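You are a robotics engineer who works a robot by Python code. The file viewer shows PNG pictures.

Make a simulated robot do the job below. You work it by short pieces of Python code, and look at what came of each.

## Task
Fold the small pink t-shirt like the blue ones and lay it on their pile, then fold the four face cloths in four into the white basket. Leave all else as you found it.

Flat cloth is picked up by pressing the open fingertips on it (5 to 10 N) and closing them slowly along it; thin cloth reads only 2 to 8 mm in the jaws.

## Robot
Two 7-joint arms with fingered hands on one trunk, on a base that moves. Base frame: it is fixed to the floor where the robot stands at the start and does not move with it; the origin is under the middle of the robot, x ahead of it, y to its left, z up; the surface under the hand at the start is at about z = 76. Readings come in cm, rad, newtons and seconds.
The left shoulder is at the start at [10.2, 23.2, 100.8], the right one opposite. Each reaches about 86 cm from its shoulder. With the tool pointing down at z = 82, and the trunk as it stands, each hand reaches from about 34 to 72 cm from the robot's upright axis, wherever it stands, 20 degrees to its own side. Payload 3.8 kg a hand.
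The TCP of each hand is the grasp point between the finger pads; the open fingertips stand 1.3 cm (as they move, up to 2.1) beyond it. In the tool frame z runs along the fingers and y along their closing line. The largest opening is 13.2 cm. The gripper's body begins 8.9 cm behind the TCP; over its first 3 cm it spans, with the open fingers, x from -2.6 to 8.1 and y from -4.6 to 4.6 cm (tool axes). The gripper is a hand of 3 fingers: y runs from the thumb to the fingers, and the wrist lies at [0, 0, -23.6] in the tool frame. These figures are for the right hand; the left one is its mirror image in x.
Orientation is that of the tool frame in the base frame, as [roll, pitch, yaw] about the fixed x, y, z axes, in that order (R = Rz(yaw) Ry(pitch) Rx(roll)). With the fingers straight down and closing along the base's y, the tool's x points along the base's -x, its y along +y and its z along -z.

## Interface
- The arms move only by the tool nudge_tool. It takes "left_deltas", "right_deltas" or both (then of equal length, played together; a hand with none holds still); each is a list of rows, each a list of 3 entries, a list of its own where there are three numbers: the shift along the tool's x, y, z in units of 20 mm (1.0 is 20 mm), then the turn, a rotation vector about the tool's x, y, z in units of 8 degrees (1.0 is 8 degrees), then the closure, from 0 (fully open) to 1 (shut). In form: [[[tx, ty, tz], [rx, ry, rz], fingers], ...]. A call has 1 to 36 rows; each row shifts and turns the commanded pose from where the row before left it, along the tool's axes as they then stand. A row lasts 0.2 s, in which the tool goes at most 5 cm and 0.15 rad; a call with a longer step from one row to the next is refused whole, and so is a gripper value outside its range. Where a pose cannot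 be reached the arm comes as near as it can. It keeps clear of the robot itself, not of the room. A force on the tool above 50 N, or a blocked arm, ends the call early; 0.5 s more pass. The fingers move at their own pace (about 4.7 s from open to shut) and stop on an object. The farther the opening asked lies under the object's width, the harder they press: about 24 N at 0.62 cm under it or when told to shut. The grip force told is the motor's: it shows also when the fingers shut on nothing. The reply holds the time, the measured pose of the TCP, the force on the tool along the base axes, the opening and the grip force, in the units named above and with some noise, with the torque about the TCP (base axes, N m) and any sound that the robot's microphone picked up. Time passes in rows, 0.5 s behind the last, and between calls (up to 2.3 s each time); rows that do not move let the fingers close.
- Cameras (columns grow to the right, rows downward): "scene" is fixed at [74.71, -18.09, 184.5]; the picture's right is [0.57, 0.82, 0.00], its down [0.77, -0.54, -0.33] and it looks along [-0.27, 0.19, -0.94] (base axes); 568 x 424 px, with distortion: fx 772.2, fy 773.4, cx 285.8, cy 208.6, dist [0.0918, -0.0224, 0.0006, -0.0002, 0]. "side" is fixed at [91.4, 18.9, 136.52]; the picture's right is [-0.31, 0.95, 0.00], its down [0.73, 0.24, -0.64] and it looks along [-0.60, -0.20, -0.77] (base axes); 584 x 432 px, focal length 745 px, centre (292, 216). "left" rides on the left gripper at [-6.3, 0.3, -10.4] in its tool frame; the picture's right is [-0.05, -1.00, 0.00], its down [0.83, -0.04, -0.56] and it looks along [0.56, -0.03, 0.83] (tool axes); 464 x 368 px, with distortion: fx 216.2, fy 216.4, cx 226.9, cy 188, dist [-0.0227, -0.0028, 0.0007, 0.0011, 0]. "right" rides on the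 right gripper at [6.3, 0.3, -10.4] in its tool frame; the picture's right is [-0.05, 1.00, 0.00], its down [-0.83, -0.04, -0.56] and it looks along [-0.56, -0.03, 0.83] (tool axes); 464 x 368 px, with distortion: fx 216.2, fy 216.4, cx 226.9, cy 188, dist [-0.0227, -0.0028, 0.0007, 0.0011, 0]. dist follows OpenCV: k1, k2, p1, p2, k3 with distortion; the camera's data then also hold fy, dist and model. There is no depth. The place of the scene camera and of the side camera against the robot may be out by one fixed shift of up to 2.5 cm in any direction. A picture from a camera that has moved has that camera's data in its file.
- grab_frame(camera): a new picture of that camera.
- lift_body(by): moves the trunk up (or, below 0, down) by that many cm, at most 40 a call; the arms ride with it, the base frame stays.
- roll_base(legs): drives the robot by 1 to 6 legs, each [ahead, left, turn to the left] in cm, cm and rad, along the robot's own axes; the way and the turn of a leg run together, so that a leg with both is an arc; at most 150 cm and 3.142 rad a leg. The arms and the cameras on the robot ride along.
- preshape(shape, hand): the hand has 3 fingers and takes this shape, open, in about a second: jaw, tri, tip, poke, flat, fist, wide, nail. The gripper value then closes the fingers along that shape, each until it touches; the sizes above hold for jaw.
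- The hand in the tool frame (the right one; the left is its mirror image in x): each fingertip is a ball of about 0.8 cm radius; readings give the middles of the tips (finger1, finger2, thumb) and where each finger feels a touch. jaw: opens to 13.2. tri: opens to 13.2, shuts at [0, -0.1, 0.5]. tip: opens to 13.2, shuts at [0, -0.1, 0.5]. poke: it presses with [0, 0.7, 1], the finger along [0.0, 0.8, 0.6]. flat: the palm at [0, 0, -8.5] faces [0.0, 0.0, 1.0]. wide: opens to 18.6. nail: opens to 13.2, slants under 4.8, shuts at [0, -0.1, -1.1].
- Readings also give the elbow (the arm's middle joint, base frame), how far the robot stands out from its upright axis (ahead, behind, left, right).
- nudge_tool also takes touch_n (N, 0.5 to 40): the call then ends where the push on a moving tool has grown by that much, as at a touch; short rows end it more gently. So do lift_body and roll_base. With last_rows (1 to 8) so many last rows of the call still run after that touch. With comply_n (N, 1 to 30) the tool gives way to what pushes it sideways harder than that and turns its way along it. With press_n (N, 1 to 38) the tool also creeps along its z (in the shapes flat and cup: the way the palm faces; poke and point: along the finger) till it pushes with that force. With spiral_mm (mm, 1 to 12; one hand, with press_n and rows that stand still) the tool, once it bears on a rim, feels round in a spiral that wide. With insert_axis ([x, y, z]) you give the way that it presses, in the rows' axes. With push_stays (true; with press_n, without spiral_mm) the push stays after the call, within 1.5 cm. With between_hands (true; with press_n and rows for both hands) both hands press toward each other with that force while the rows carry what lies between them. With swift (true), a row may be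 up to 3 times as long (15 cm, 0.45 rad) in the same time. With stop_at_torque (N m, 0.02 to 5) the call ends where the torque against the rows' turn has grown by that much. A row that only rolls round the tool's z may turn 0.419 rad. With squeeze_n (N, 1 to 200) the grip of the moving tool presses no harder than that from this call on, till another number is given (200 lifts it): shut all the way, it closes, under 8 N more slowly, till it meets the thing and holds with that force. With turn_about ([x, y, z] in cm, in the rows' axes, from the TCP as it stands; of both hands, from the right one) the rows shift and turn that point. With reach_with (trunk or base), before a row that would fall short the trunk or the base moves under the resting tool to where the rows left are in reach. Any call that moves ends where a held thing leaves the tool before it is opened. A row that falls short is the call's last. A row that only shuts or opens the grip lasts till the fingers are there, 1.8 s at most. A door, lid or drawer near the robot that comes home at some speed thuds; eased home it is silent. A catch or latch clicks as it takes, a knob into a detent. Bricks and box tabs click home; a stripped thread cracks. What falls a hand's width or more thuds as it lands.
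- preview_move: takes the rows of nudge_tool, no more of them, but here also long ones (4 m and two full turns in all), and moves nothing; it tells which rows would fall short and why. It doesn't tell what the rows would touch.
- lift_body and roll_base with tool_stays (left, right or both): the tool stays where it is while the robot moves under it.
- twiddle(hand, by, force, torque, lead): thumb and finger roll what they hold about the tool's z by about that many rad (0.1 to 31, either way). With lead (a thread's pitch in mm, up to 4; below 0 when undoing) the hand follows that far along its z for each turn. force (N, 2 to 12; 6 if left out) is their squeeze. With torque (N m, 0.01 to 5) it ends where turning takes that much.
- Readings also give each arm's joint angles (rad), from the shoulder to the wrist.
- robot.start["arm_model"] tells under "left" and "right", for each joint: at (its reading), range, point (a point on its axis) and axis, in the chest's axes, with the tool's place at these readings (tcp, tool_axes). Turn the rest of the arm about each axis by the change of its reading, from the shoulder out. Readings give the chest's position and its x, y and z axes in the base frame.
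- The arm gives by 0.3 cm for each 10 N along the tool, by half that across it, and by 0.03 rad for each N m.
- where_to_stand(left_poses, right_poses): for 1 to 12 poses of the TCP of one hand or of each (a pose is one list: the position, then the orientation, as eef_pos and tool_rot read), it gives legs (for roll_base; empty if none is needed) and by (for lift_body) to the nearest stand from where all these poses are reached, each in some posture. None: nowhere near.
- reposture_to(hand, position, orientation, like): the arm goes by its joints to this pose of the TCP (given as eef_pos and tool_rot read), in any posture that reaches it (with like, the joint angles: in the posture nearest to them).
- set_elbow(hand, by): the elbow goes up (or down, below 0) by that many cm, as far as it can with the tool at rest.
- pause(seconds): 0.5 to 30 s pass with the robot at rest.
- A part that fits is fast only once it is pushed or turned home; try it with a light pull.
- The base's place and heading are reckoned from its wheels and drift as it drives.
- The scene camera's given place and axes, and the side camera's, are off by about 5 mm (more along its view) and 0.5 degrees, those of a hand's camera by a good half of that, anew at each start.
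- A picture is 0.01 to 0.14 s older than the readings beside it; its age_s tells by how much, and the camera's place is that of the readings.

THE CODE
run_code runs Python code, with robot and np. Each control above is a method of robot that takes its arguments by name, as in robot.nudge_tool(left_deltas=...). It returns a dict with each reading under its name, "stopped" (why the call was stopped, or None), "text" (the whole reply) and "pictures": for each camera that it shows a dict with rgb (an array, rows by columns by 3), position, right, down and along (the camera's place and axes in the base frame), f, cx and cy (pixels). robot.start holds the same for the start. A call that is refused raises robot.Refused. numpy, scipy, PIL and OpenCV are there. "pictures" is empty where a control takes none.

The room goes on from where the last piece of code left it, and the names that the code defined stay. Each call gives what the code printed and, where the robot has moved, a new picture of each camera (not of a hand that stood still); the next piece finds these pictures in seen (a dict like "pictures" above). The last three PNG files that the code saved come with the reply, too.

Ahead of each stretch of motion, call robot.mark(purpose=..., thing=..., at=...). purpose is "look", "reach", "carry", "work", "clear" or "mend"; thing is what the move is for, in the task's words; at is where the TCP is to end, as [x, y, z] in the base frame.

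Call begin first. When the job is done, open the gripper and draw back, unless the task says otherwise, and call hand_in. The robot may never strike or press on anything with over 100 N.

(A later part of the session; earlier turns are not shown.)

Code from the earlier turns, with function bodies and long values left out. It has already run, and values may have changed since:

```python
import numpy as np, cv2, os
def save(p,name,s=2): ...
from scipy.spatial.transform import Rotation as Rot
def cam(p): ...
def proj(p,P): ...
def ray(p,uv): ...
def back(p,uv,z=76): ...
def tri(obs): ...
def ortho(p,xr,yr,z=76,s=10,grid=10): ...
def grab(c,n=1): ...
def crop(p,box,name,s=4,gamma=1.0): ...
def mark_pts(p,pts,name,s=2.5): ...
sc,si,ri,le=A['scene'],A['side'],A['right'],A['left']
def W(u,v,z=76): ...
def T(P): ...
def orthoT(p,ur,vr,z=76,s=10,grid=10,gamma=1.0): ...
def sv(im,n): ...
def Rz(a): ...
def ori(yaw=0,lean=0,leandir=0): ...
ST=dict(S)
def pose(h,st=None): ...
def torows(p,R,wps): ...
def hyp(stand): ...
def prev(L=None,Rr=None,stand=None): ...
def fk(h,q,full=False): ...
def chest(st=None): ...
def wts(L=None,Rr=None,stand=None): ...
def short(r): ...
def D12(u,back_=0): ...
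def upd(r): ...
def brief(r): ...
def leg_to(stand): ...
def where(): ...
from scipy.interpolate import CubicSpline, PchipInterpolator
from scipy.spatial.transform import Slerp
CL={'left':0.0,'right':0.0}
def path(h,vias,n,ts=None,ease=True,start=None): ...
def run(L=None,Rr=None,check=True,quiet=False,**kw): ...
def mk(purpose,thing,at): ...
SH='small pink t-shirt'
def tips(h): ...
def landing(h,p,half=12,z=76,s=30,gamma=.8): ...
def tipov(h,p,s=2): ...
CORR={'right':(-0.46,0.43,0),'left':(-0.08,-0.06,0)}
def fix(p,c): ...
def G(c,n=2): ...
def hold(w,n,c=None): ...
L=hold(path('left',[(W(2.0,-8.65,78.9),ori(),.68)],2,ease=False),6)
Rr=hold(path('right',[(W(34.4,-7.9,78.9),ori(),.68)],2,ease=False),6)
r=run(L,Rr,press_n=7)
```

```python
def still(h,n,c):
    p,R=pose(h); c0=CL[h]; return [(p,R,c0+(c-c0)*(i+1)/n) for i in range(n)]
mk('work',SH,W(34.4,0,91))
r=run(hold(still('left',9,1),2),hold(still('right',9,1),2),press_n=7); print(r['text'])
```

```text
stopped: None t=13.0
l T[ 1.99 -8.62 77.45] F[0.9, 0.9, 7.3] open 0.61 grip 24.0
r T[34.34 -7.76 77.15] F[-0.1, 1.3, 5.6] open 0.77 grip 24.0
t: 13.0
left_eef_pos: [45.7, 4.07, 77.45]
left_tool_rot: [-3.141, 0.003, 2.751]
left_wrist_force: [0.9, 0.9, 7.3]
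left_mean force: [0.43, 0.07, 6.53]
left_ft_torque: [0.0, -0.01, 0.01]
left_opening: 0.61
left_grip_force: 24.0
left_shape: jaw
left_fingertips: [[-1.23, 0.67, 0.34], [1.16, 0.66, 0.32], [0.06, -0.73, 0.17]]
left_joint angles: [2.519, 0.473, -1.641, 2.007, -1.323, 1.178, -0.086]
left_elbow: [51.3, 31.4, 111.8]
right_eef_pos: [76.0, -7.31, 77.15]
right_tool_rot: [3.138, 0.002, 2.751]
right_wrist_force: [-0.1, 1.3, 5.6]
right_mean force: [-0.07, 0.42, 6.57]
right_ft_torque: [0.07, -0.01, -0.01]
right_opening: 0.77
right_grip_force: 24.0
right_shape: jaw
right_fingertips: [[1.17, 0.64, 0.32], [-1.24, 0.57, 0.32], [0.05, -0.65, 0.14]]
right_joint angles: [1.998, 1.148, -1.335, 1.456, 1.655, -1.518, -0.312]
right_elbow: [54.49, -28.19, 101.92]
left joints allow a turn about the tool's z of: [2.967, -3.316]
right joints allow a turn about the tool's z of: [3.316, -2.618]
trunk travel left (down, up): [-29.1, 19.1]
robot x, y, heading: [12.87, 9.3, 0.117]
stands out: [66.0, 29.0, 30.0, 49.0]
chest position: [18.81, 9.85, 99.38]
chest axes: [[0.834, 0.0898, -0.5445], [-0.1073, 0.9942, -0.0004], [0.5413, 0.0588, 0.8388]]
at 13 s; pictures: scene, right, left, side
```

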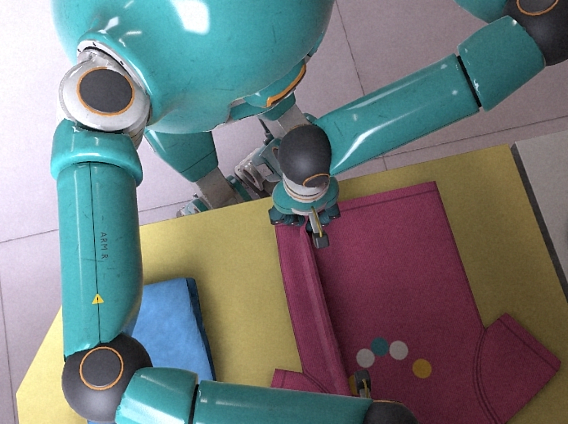

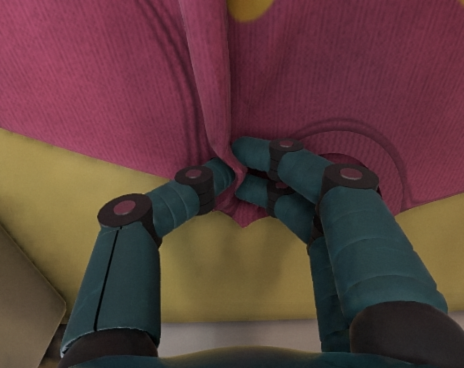

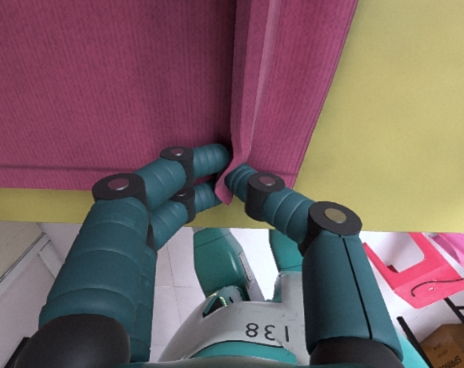

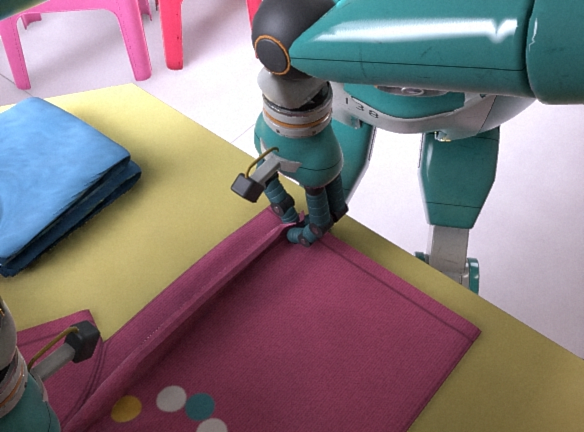

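```python
def lo(l,yaw=0): return ori(yaw,abs(l),90 if l>0 else -90)
mk('work',SH,W(34.5,1.5,91.5))
def side_path(h,u,dv,pts,n): return path(h,[(W(u,v+dv,z),lo(l),1) for v,z,l in pts],n)
pts=[(-7.6,82,0),(-4,88.5,-8),(1.5,91.5,-15)]
r=run(side_path('left',1.9,-.4,pts,14),side_path('right',34.5,.4,pts,14))
```

```text
stopped: None t=16.6
l T[ 1.91  1.11 91.25] F[0.7, -0.5, -0.2] open 0.52 grip 24.0
r T[34.54  1.84 91.12] F[-0.9, -0.3, 0.0] open 0.7 grip 24.2
at 17 s; pictures: scene, right, left, side
```

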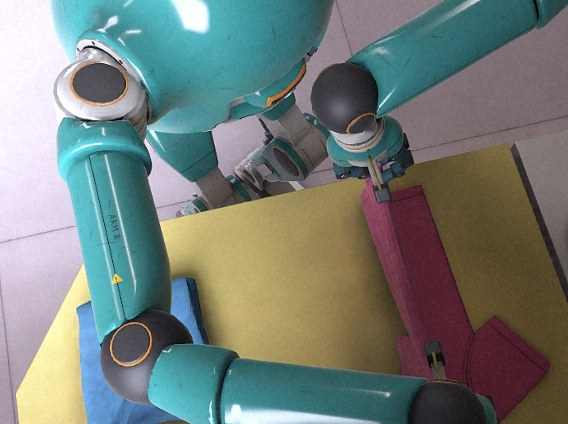

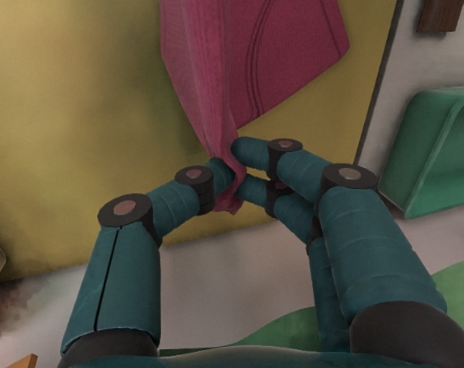

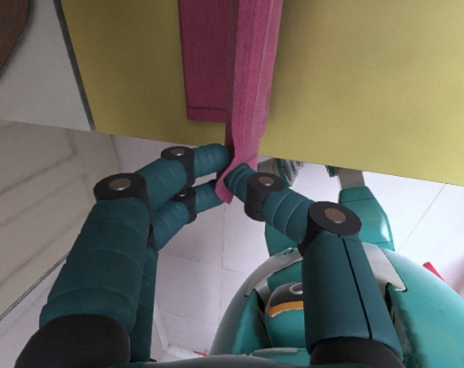

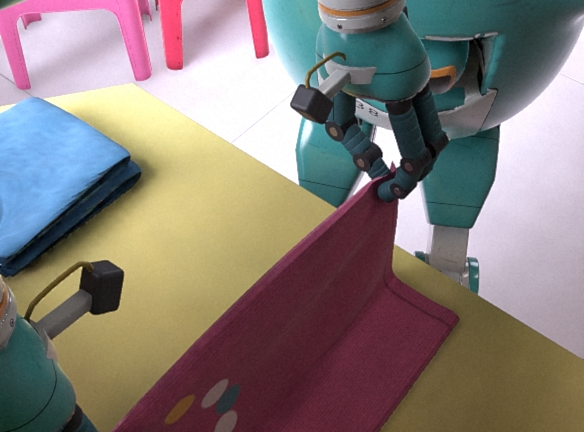

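```python
mk('work',SH,W(34.5,-11.8,78.8))
pts=[(-2,88.2,-22),(-7.3,83.2,-28),(-12.2,78.8,-30)]
r=run(side_path('left',1.9,-.4,pts,16),side_path('right',34.5,.4,pts,16))
```

```text
stopped: None t=20.7
l T[  1.91 -12.65  78.7 ] F[0.5, -0.3, 0.2] open 0.51 grip 24.1
r T[ 34.49 -11.77  78.79] F[-0.8, -0.5, 0.7] open 0.7 grip 24.0
at 21 s; pictures: scene, right, left, side
```

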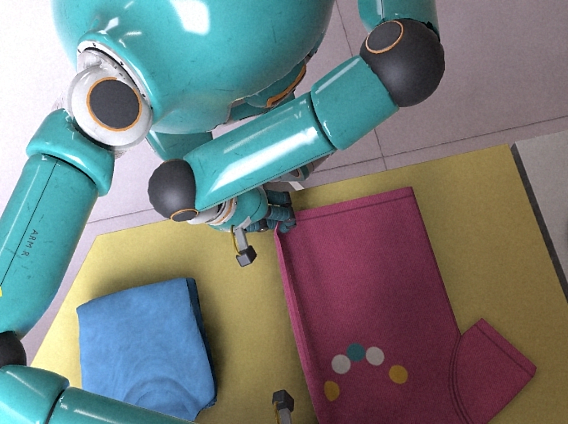

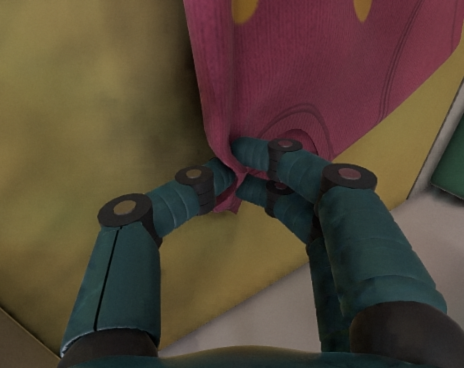

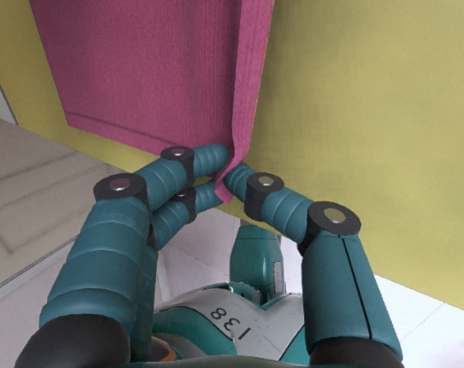

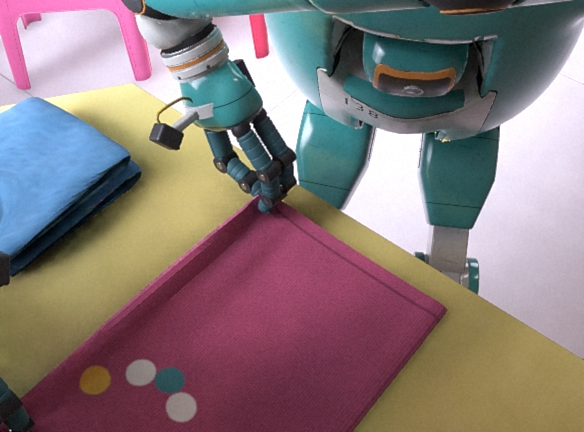

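```python
mk('clear',SH,W(34.4,-14,83))
def rel_path(h,u,dv,pts,n,ts=None,ease=True): return path(h,[(W(u,v+dv,z),lo(l),c) for v,z,l,c in pts],n,ts=ts,ease=ease)
pts=[(-12.4,78.9,-30,.84),(-14.6,79.8,-27,.8),(-15,83,-15,.75)]
r=run(rel_path('left',1.9,-.4,pts,11,ts=[.45,.75,1],ease=False),rel_path('right',34.5,.4,pts,11,ts=[.45,.75,1],ease=False))
mk('reach',SH,W(34.4,2.5,81))
pts=[(-7,85.5,-5,.7),(2.4,81,0,.68)]
r=run(rel_path('left',2.0,-.4,pts,10),rel_path('right',34.4,.4,pts,10))
C={c:G(c) for c in ['scene','left','right']}
sv(np.hstack([landing('left',C['left'],half=16,s=22),landing('right',C['right'],half=16,s=22)]),'a.png')
sv(orthoT(C['scene'],(-10,40),(-45,30),s=14,grid=5,gamma=.8),'b.png')
```

```text
stopped: None t=23.8
l T[  1.87 -15.4   83.02] F[0.1, 0.1, 0.1] open 3.12 grip 0.0
r T[ 34.51 -14.69  83.01] F[0.0, -0.8, 0.3] open 3.06 grip 0.1
stopped: None t=26.6
l T[ 2.03  2.05 81.  ] F[0.0, 0.0, 0.1] open 3.96 grip 0.1
r T[34.34  2.82 80.88] F[0.0, 0.1, 0.4] open 3.93 grip 0.1
at 27 s; pictures: scene, right, left, side, a.png, b.png
```

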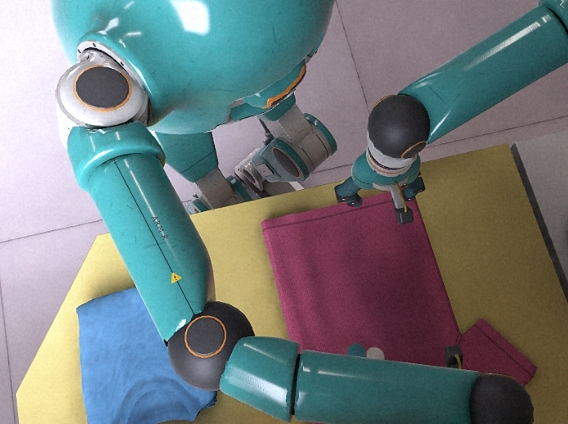

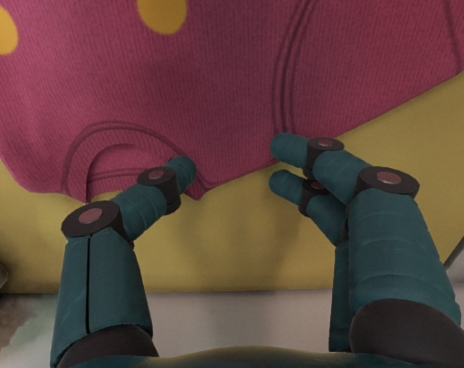

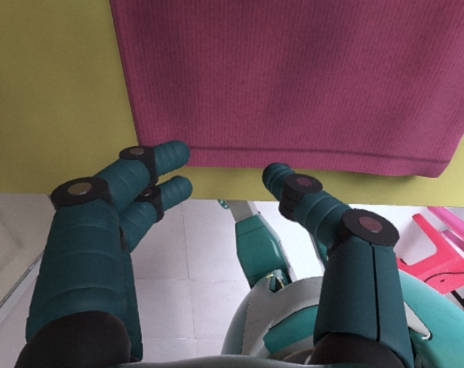

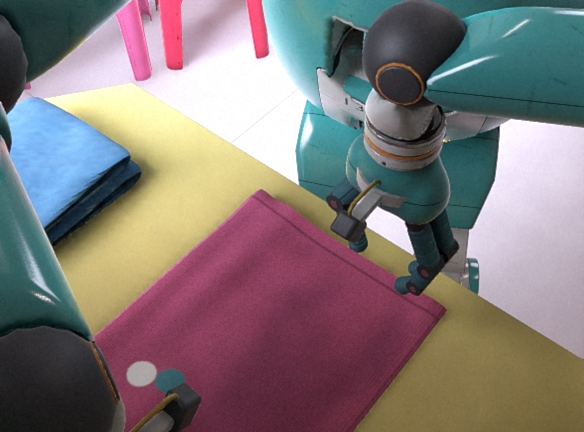

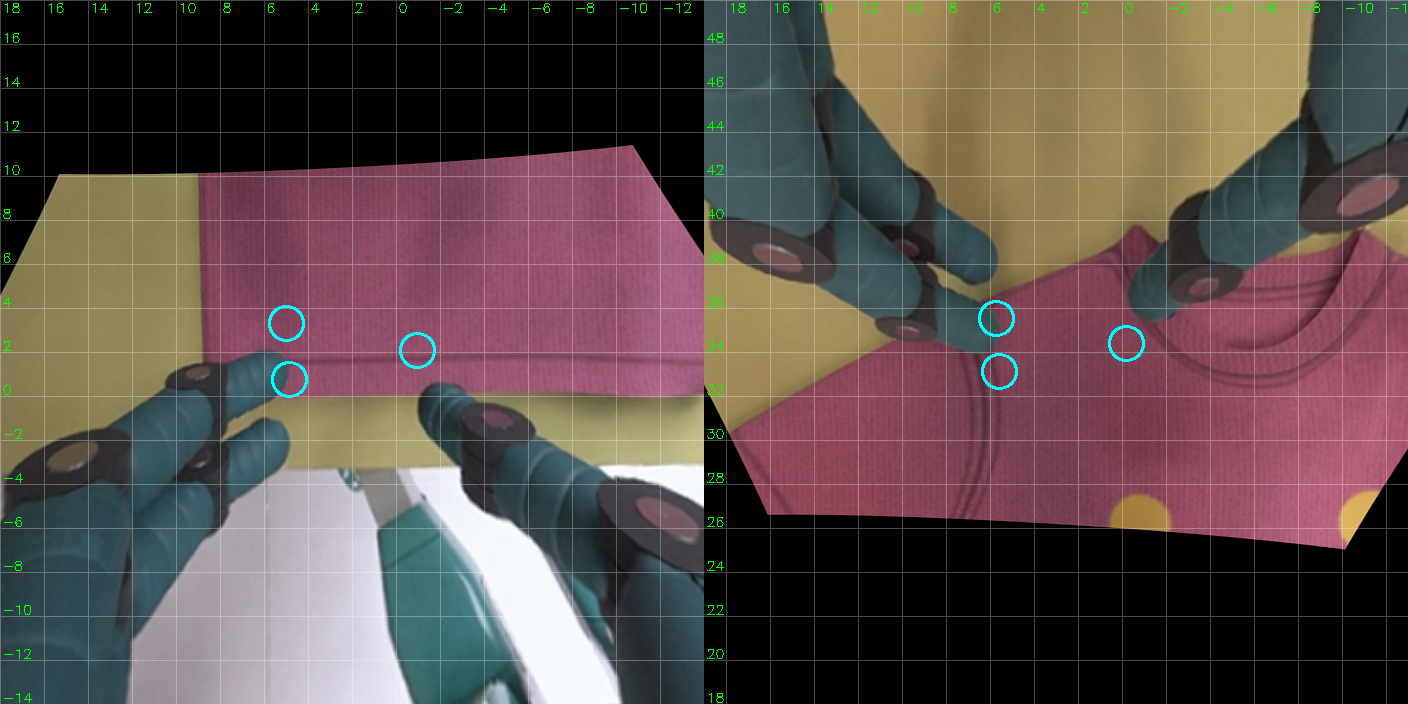

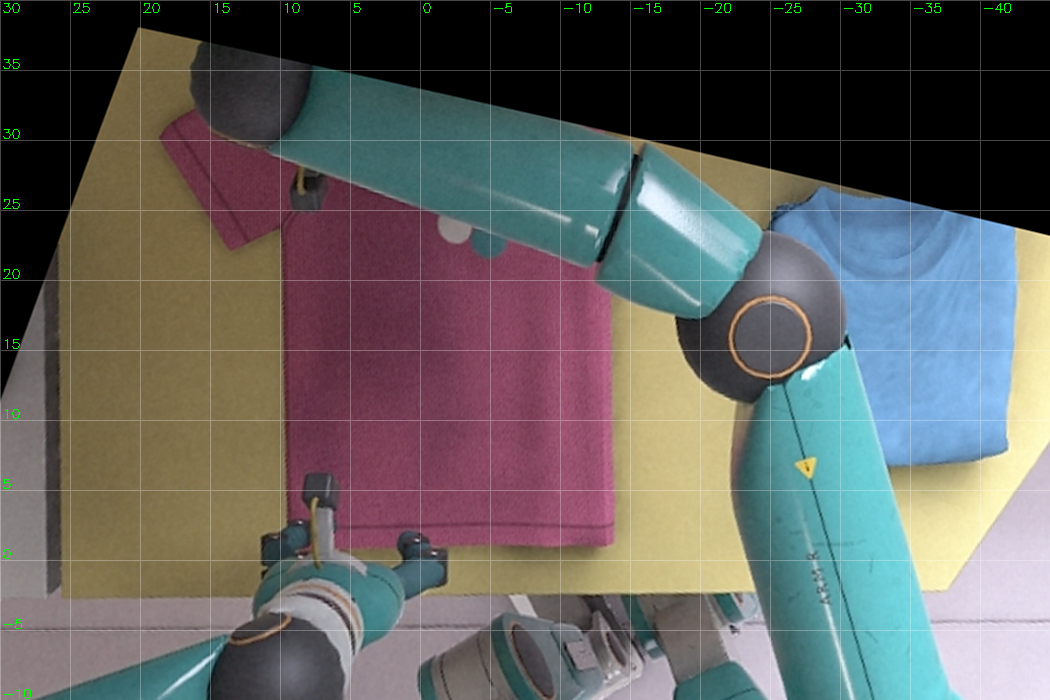

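```python
def pinch(Lp=None,Rp=None,n=2,wait=6,press=7,nc=9,**kw):
    a={}
    for h,t in (('left',Lp),('right',Rp)):
        if t is None: a[h]=None; continue
        w=hold(path(h,[(t[0],t[1],CL[h])],n,ease=False),wait); w=hold(hold(w,nc,1),1); a[h]=w
    return run(a['left'],a['right'],press_n=press,**kw)
mk('reach',SH,W(34.1,2.6,77.4))
r=pinch((W(2.1,1.7,78.6),ori()),(W(34.1,2.6,78.5),ori()))
```

```text
stopped: None t=33.1
l T[ 2.09  1.72 77.41] F[0.3, 0.7, 6.7] open 0.74 grip 23.3
r T[34.15  2.68 77.22] F[-1.3, 0.5, 5.8] open 0.92 grip 23.9
at 33 s; pictures: scene, right, left, side
```

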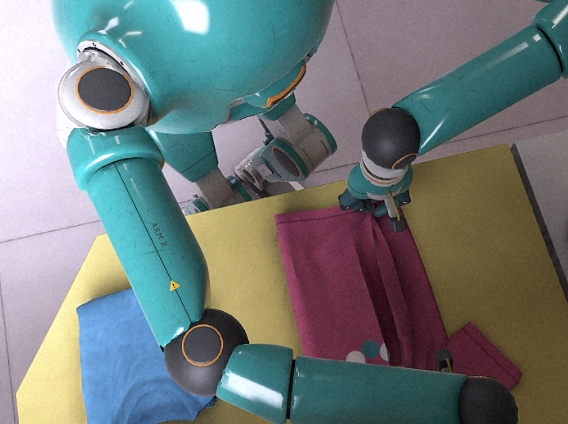

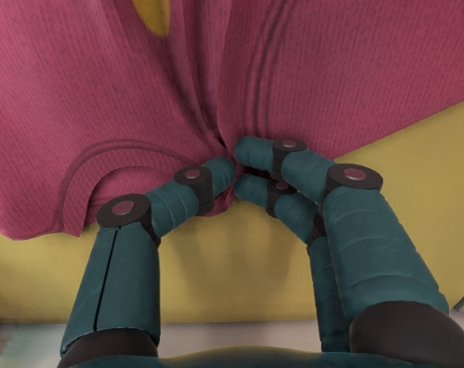

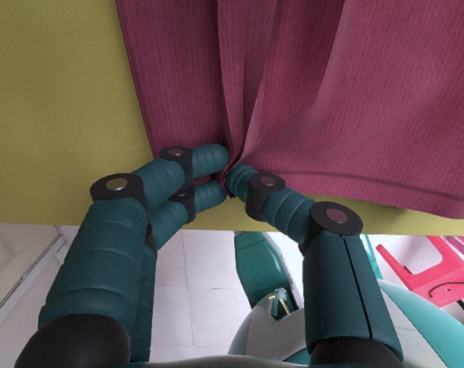

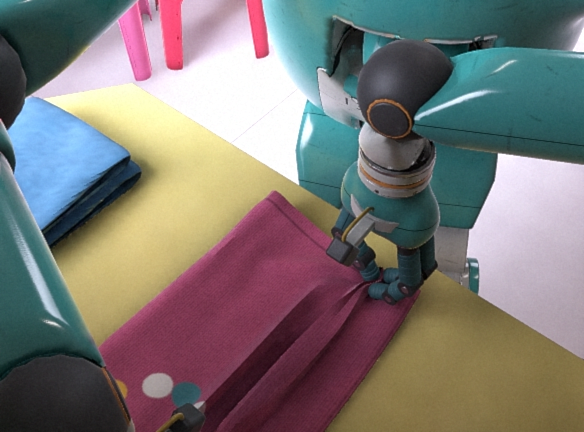

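```python
mk('work',SH,W(34.3,-8.5,90))
pts=[(1.2,82,0),(-2.6,87.2,5),(-9,90,12)]
r=run(side_path('left',1.95,-.45,pts,14),side_path('right',34.3,.45,pts,14))
```

```text
stopped: None t=36.3
l T[ 2.04 -9.47 89.72] F[0.3, -0.2, 0.1] open 0.66 grip 24.7
r T[34.28 -8.66 89.65] F[-0.8, 0.6, -0.5] open 0.56 grip 23.8
at 36 s; pictures: scene, right, left, side
```

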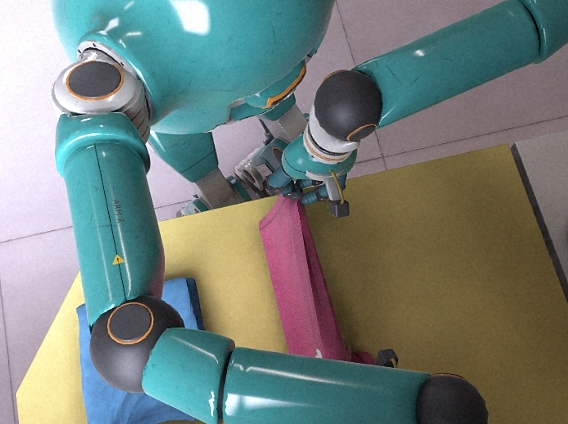

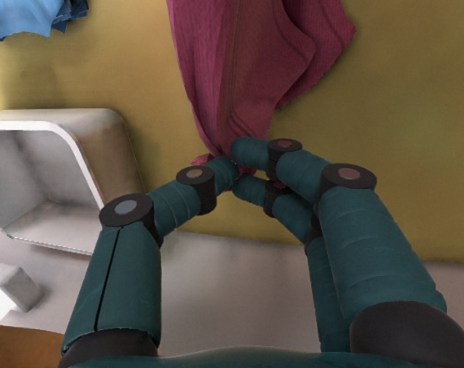

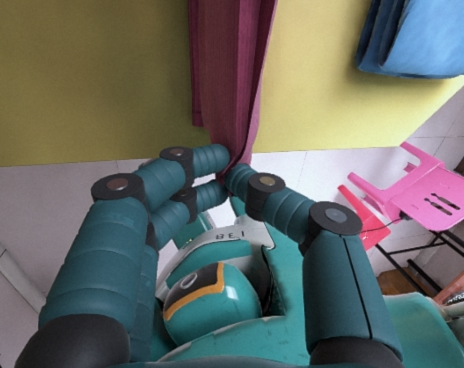

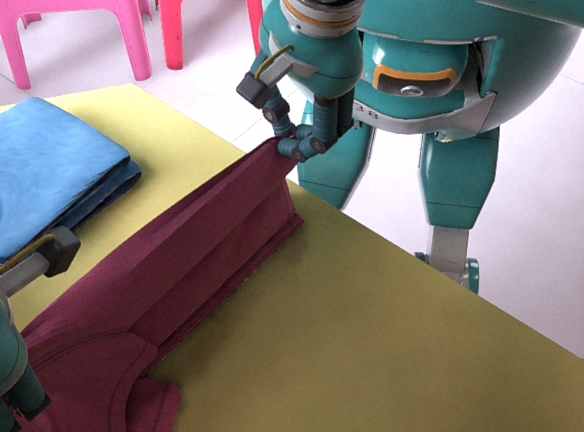

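```python
C={c:G(c,4) for c in ['scene','left','right','side']}
crop(C['side'],(0,120,330,432),'a.png',3.5,.6)
crop(C['right'],(140,0,380,200),'b.png',4.5,.6)
sv(orthoT(C['right'],(20,45),(-25,15),s=25,grid=5,gamma=.7),'c.png')
```

```text
at 37 s; pictures: a.png, b.png, c.png
```

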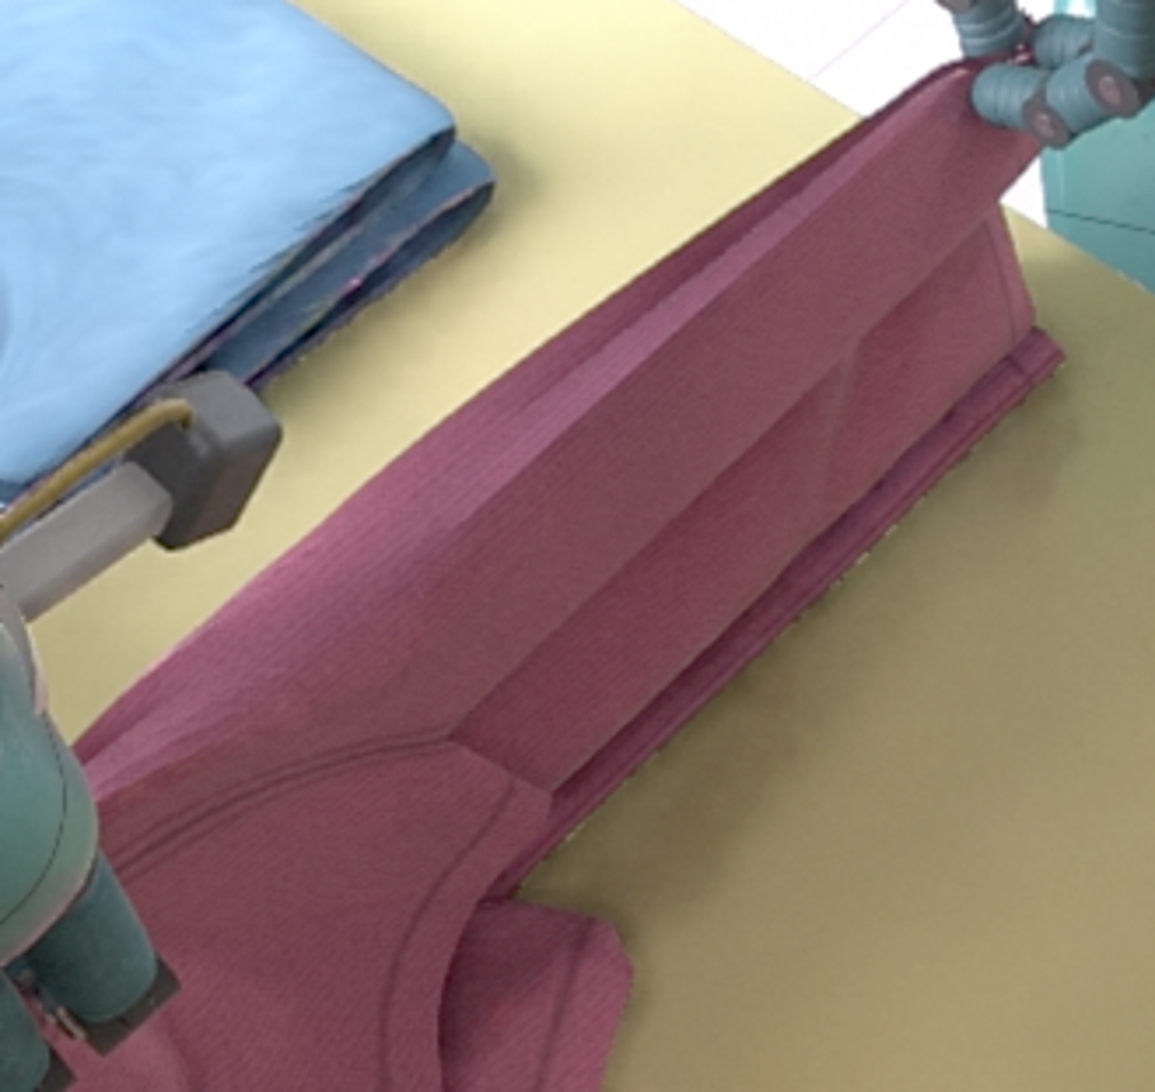

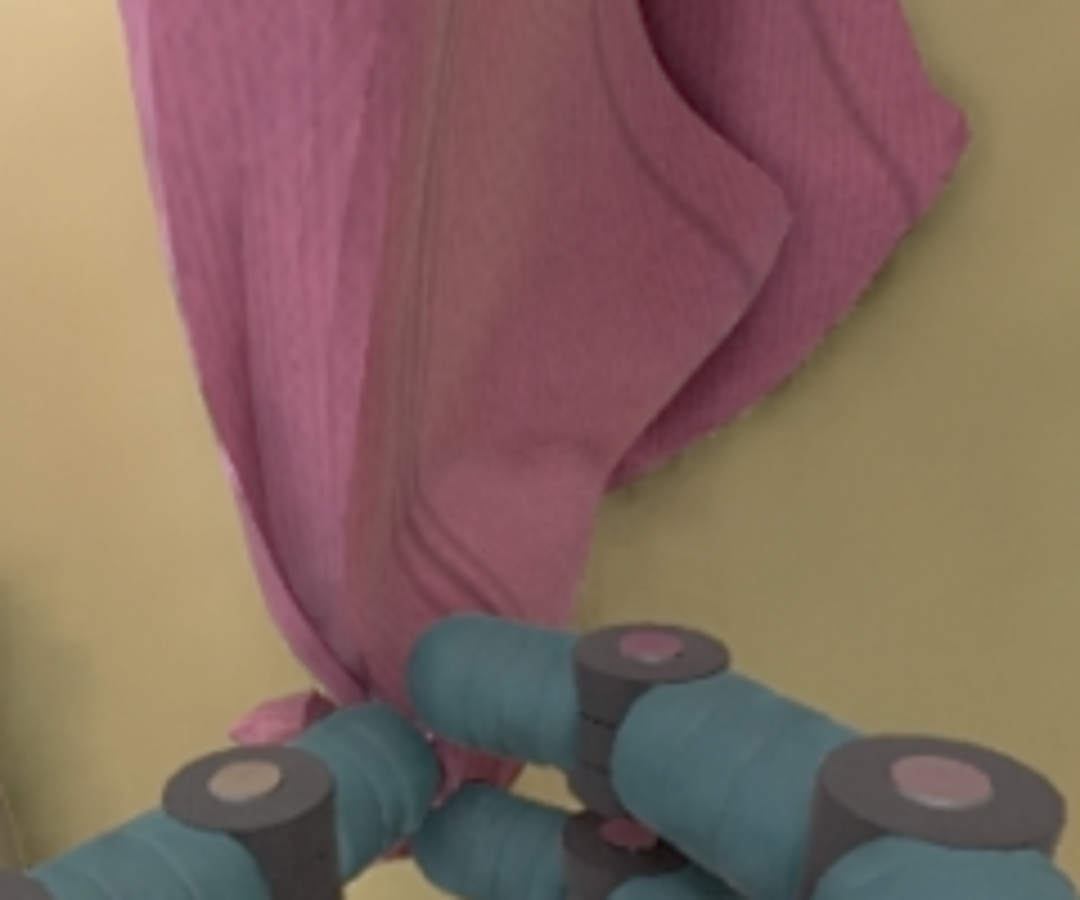

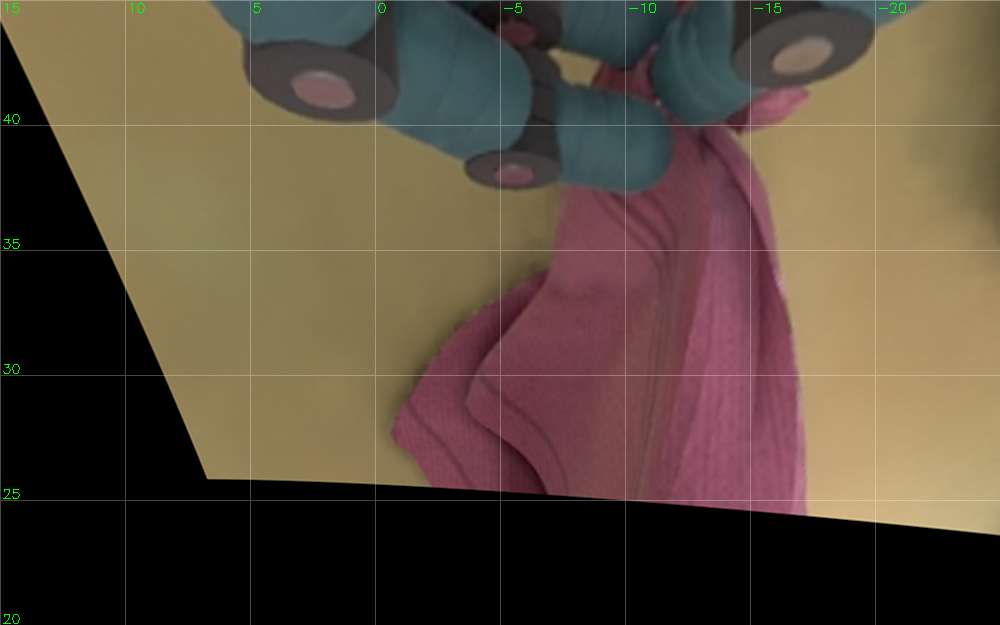

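```python
mk('work',SH,W(34.3,-10.5,92.8))
pts=[(-11,92.8,16)]
r=run(side_path('left',1.95,-.45,pts,5),side_path('right',34.3,.45,pts,5))
C={c:G(c,2) for c in ['right','side']}
crop(C['side'],(0,100,330,432),'a.png',3,.6)
sv(orthoT(C['right'],(20,45),(-25,15),s=25,grid=5,gamma=.7),'c.png')
```

```text
stopped: None t=38.3
l T[  1.89 -11.48  92.86] F[0.7, 0.0, -0.4] open 0.65 grip 24.3
r T[ 34.4  -10.51  92.79] F[-1.3, 0.5, -0.6] open 0.56 grip 24.3
at 39 s; pictures: scene, right, left, side, a.png, c.png
```

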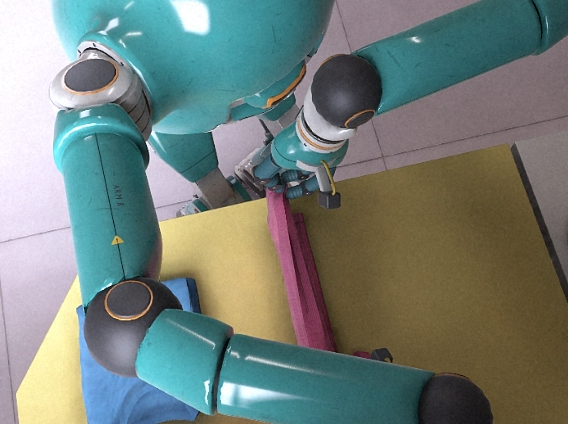

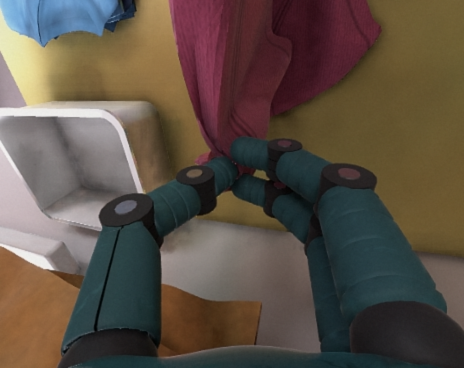

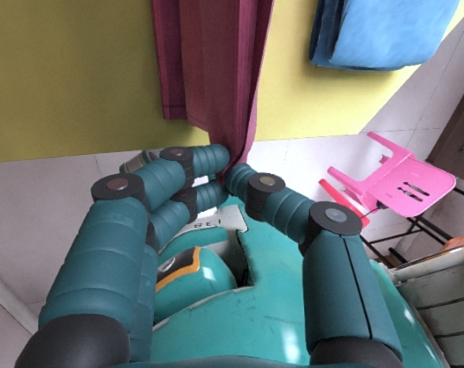

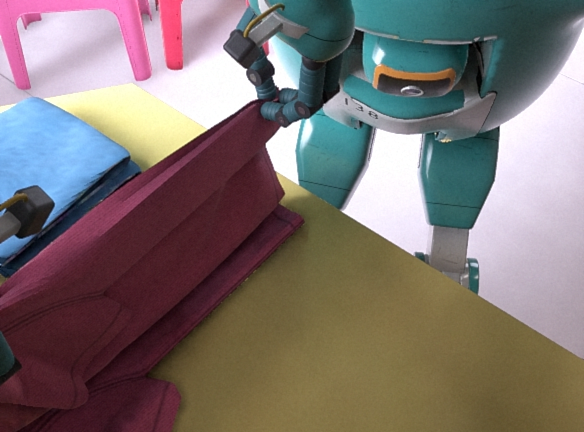

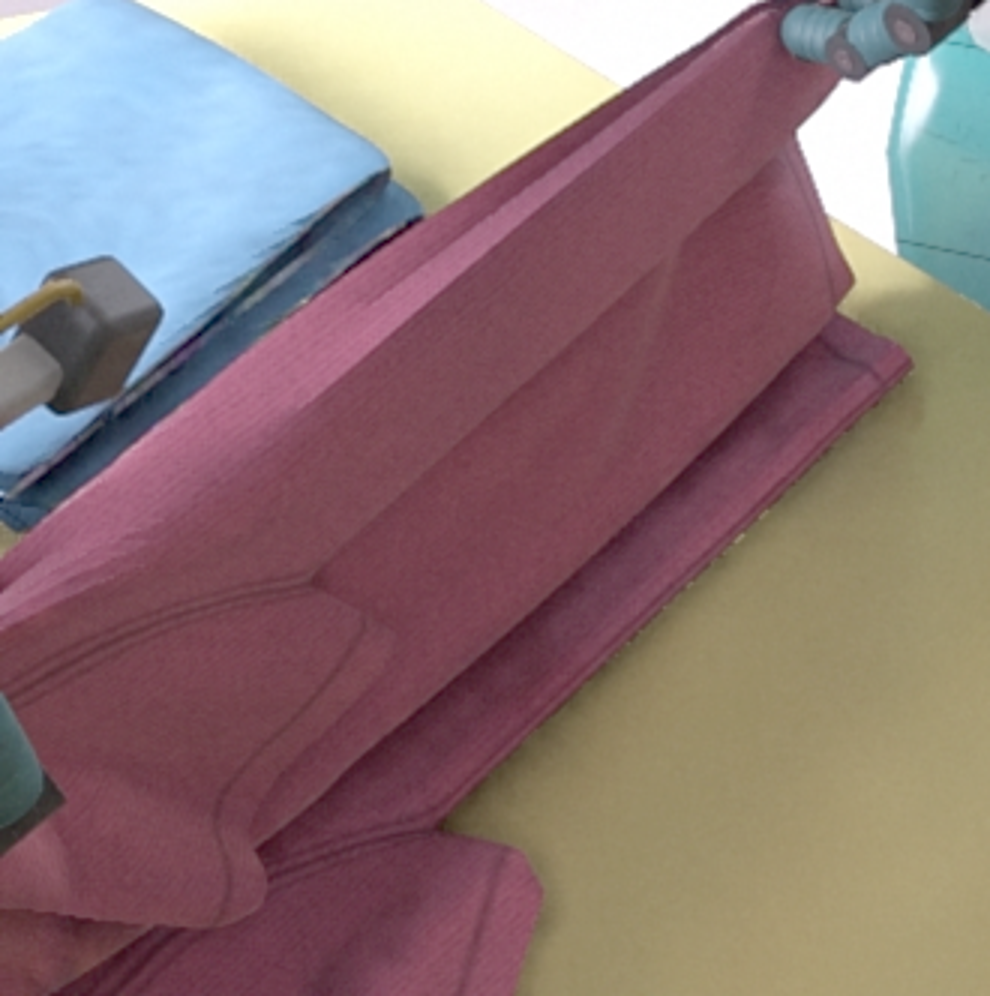

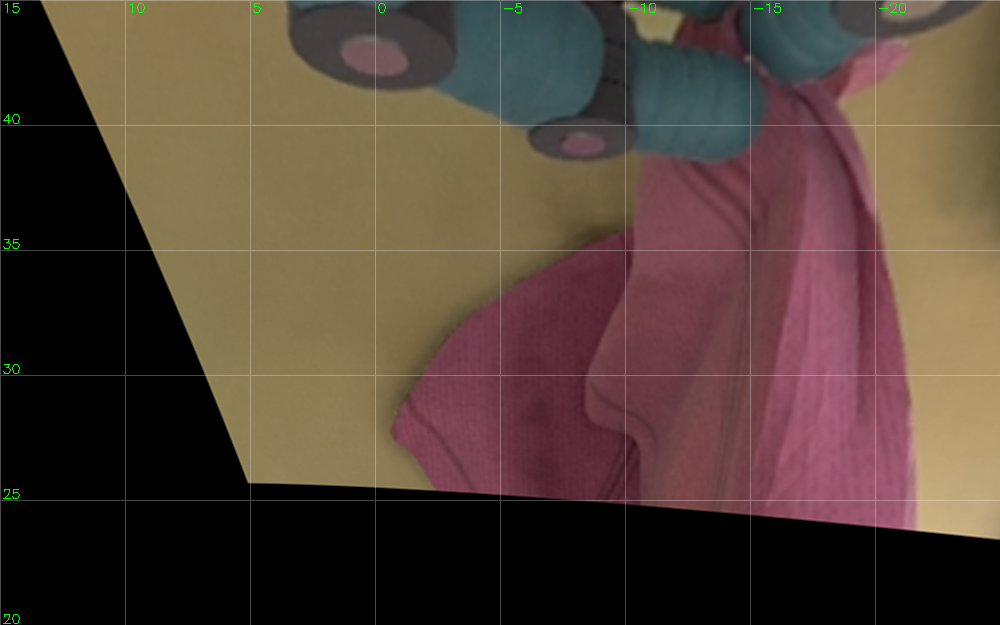

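```python
mk('work',SH,W(34.3,0,78.9))
pts=[(-6.5,88.5,22),(-2.8,83.5,26),(-0.4,78.9,28)]
L=side_path('left',1.95,-.45,pts,16); Rr=side_path('right',34.3,.45,pts,16)
print(short(prev(L,Rr)))
r=run(L,Rr)
```

```text
[('l', 'None'), ('r', 'None')]
stopped: None t=42.6
l T[ 1.94 -0.83 78.89] F[0.5, -0.2, 0.1] open 0.65 grip 23.6
r T[3.429e+01 3.000e-02 7.889e+01] F[-1.4, 0.9, -0.5] open 0.55 grip 24.0
at 43 s; pictures: scene, right, left, side
```

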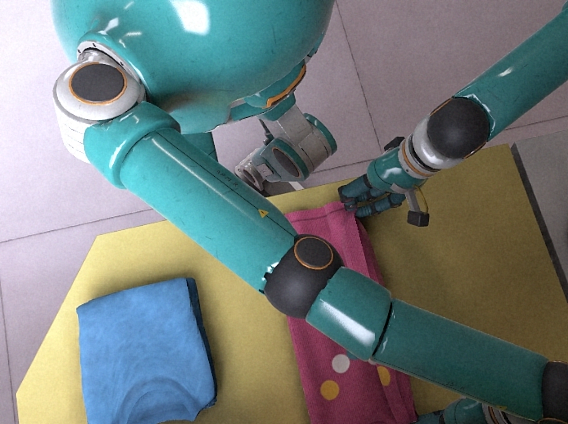

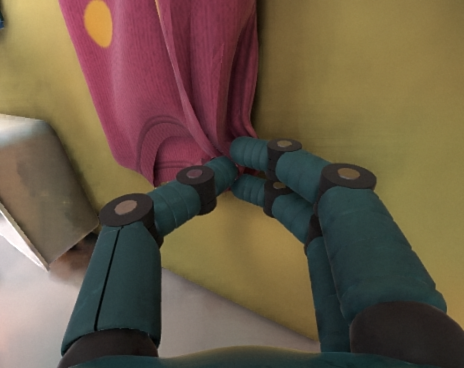

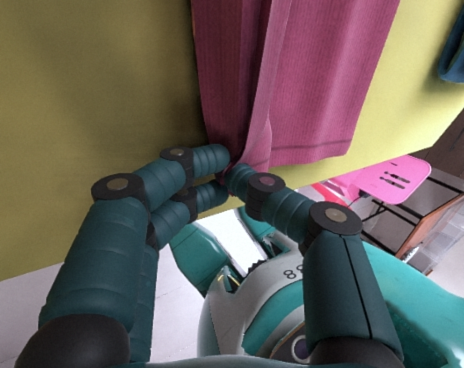

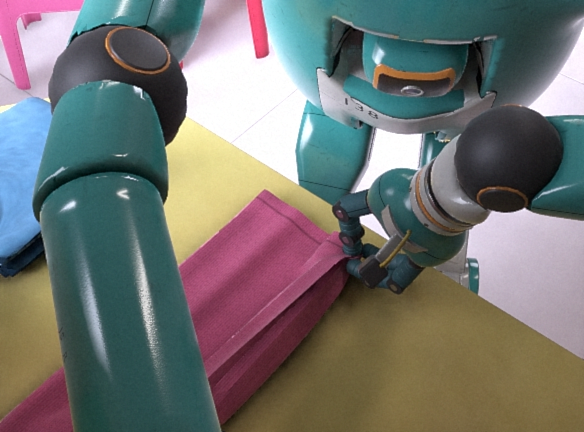

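```python
np.set_printoptions(suppress=True,precision=2)
mk('clear',SH,W(33,3.5,84))
pts=[(-0.2,79.0,28,.84),(2.0,79.8,25,.8),(3,84,10,.72)]
r=run(rel_path('left',1.95,-.45,pts,11,ts=[.45,.75,1],ease=False),rel_path('right',34.3,.45,pts,11,ts=[.45,.75,1],ease=False))
C={c:G(c) for c in ['scene','left','right','side']}
sv(orthoT(C['side'],(-10,40),(-45,30),s=14,grid=5,gamma=.8),'a.png')
sv(orthoT(C['right'],(15,50),(-30,15),s=20,grid=5,gamma=.8),'b.png')
for uv in [(20,87),(143,79),(175,68),(260,56)]: print(T(back(si,uv,0)))
```

```text
stopped: None t=46.2
l T[ 1.94  2.62 84.01] F[-0.1, -0.2, 0.0] open 3.65 grip 0.0
r T[34.26  3.37 83.98] F[-0.3, 0.2, 0.0] open 3.6 grip 0.1
[ -34.18 -137.3     0.  ]
[ -58.39 -113.75    0.  ]
[ -67.48 -110.33    0.  ]
[-87.   -95.43   0.  ]
at 46 s; pictures: scene, right, left, side, a.png, b.png
```

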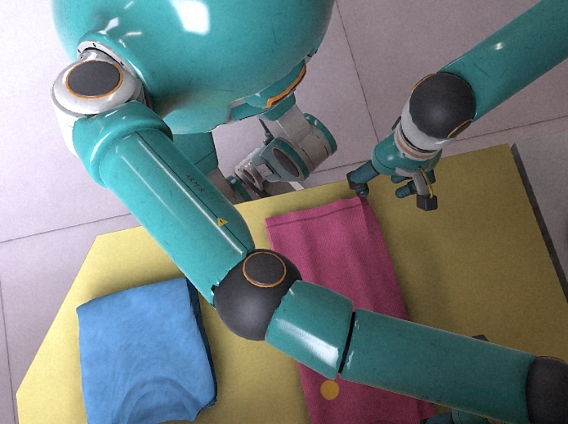

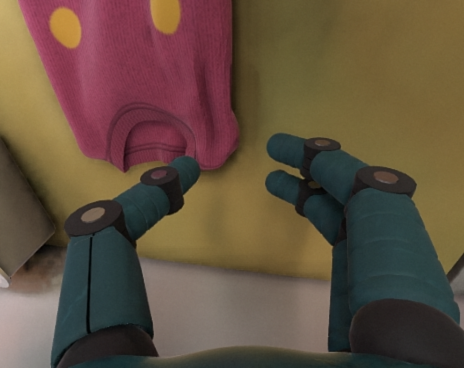

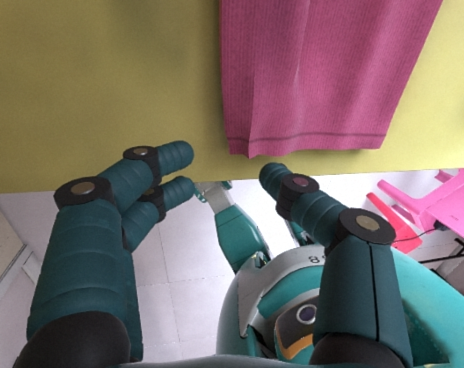

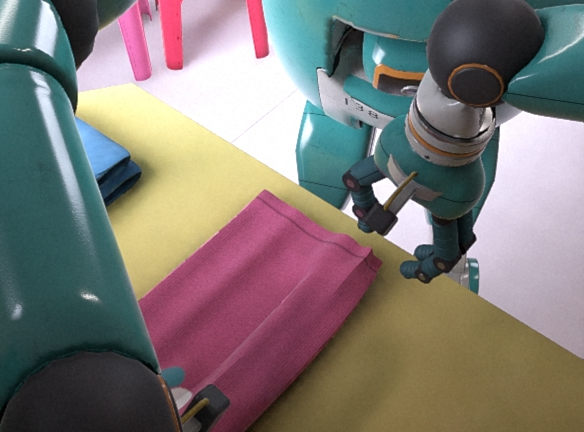

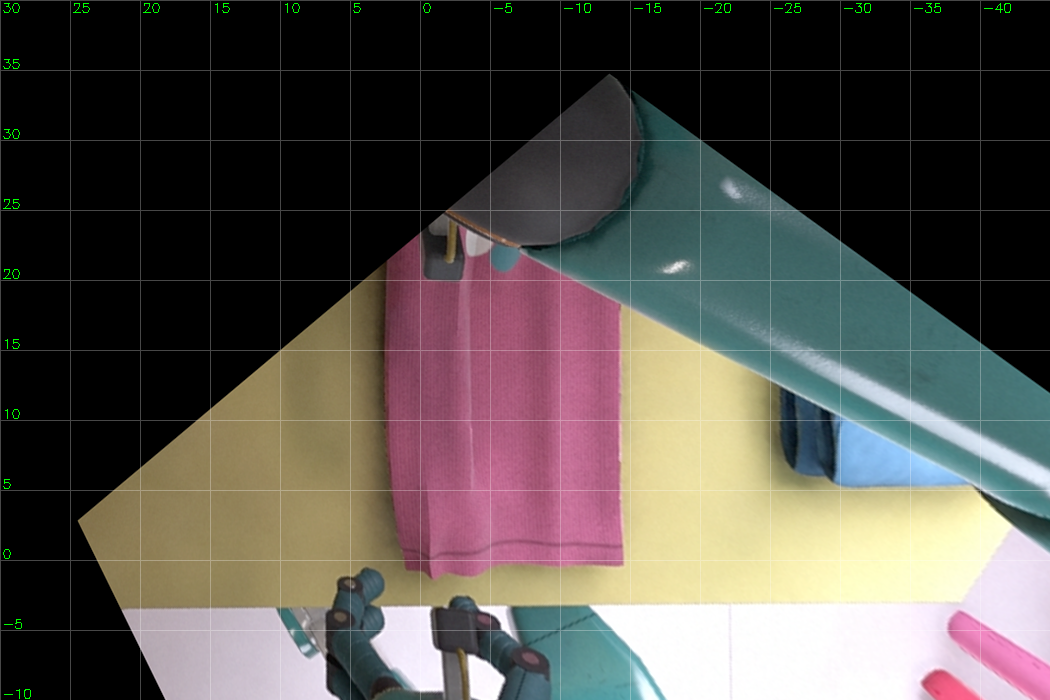

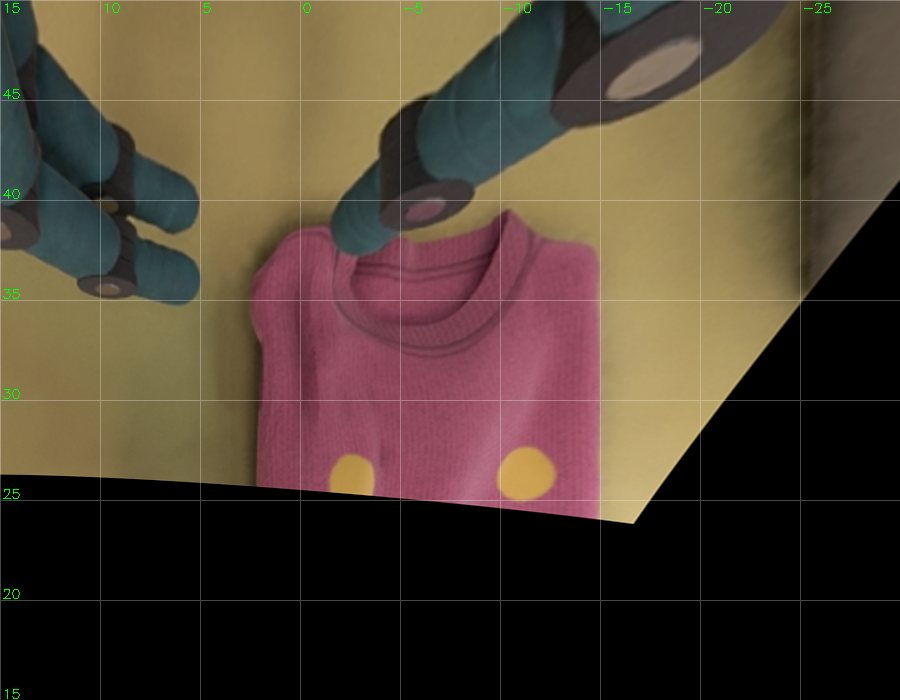

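```python
def d3(sgn,out=5):
    def o(b): return ori(0,b,180)@ori().T@ori(90,out,90*sgn)
    d=5.7*sgn
    return [(W(19,-6+d,86),o(0),.65),(W(19,-6+d,78),o(0),.65),(W(20,-8+d,98),o(15),1),(W(27,-34.2+d,98),o(25),1),(W(18,-34.2+d,89),o(25),1),(W(8.5,-34.2+d,82),o(30),1),(W(5,-34.2+d,86),o(20),.7)]
for stand in [(-30.4,-16.2,28.8),(-36,-18,-10),(-38,-22,0),(-36,-20,0),(-38,-24,5),(-35,-16,-5),(-40,-26,0)]:
    L=d3(1);Rr=d3(-1)
    L=[(W(10,10,88),ori(45),.7)]+L; Rr=[(W(28,-5,88),ori(45),.7)]+Rr
    r=prev(L,Rr,stand); print(stand,short(r))
sv(orthoT(C['scene'],(0,35),(-50,-15),z=78.5,s=25,grid=5),'a.png')
```

```text
(-30.4, -16.2, 28.8) [('l', 'row 5, 7 (row 5: the arm is stretched; short by 1.7 cm and 0.017 rad; the last pose is in reach with the trunk'), ('r', 'row 6, 7, 8 (row 6: joint 2, 4 at its end (1 is at the shoulder); short by 2.9 cm and 0.0 rad; the last pose i')]
(-36, -18, -10) [('l', 'None'), ('r', 'row 1, 2 (row 1: the arm is stretched; short by 18.2 cm and 0.698 rad; another posture of the arm reaches the ')]
(-38, -22, 0) [('l', 'None'), ('r', 'row 1, 2 (row 1: the arm is stretched; short by 16.9 cm and 0.698 rad; another posture of the arm reaches the ')]
(-36, -20, 0) [('l', 'None'), ('r', 'row 1, 2, 7, 8 (row 1: the arm is stretched; short by 11.6 cm and 0.506 rad; another posture of the arm reache')]
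(-38, -24, 5) [('l', 'None'), ('r', 'row 1, 2, 7, 8 (row 1: the arm is stretched; short by 14.3 cm and 0.628 rad; another posture of the arm reache')]
(-35, -16, -5) [('l', 'None'), ('r', 'row 1, 2, 7 (row 1: the arm is stretched; short by 9.4 cm and 0.419 rad; another posture of the arm reaches th')]
(-40, -26, 0) [('l', 'None'), ('r', 'row 1, 2 (row 1: the arm is stretched; short by 23.4 cm and 0.855 rad; another posture of the arm reaches the ')]
at 46 s; pictures: scene, side, a.png
```

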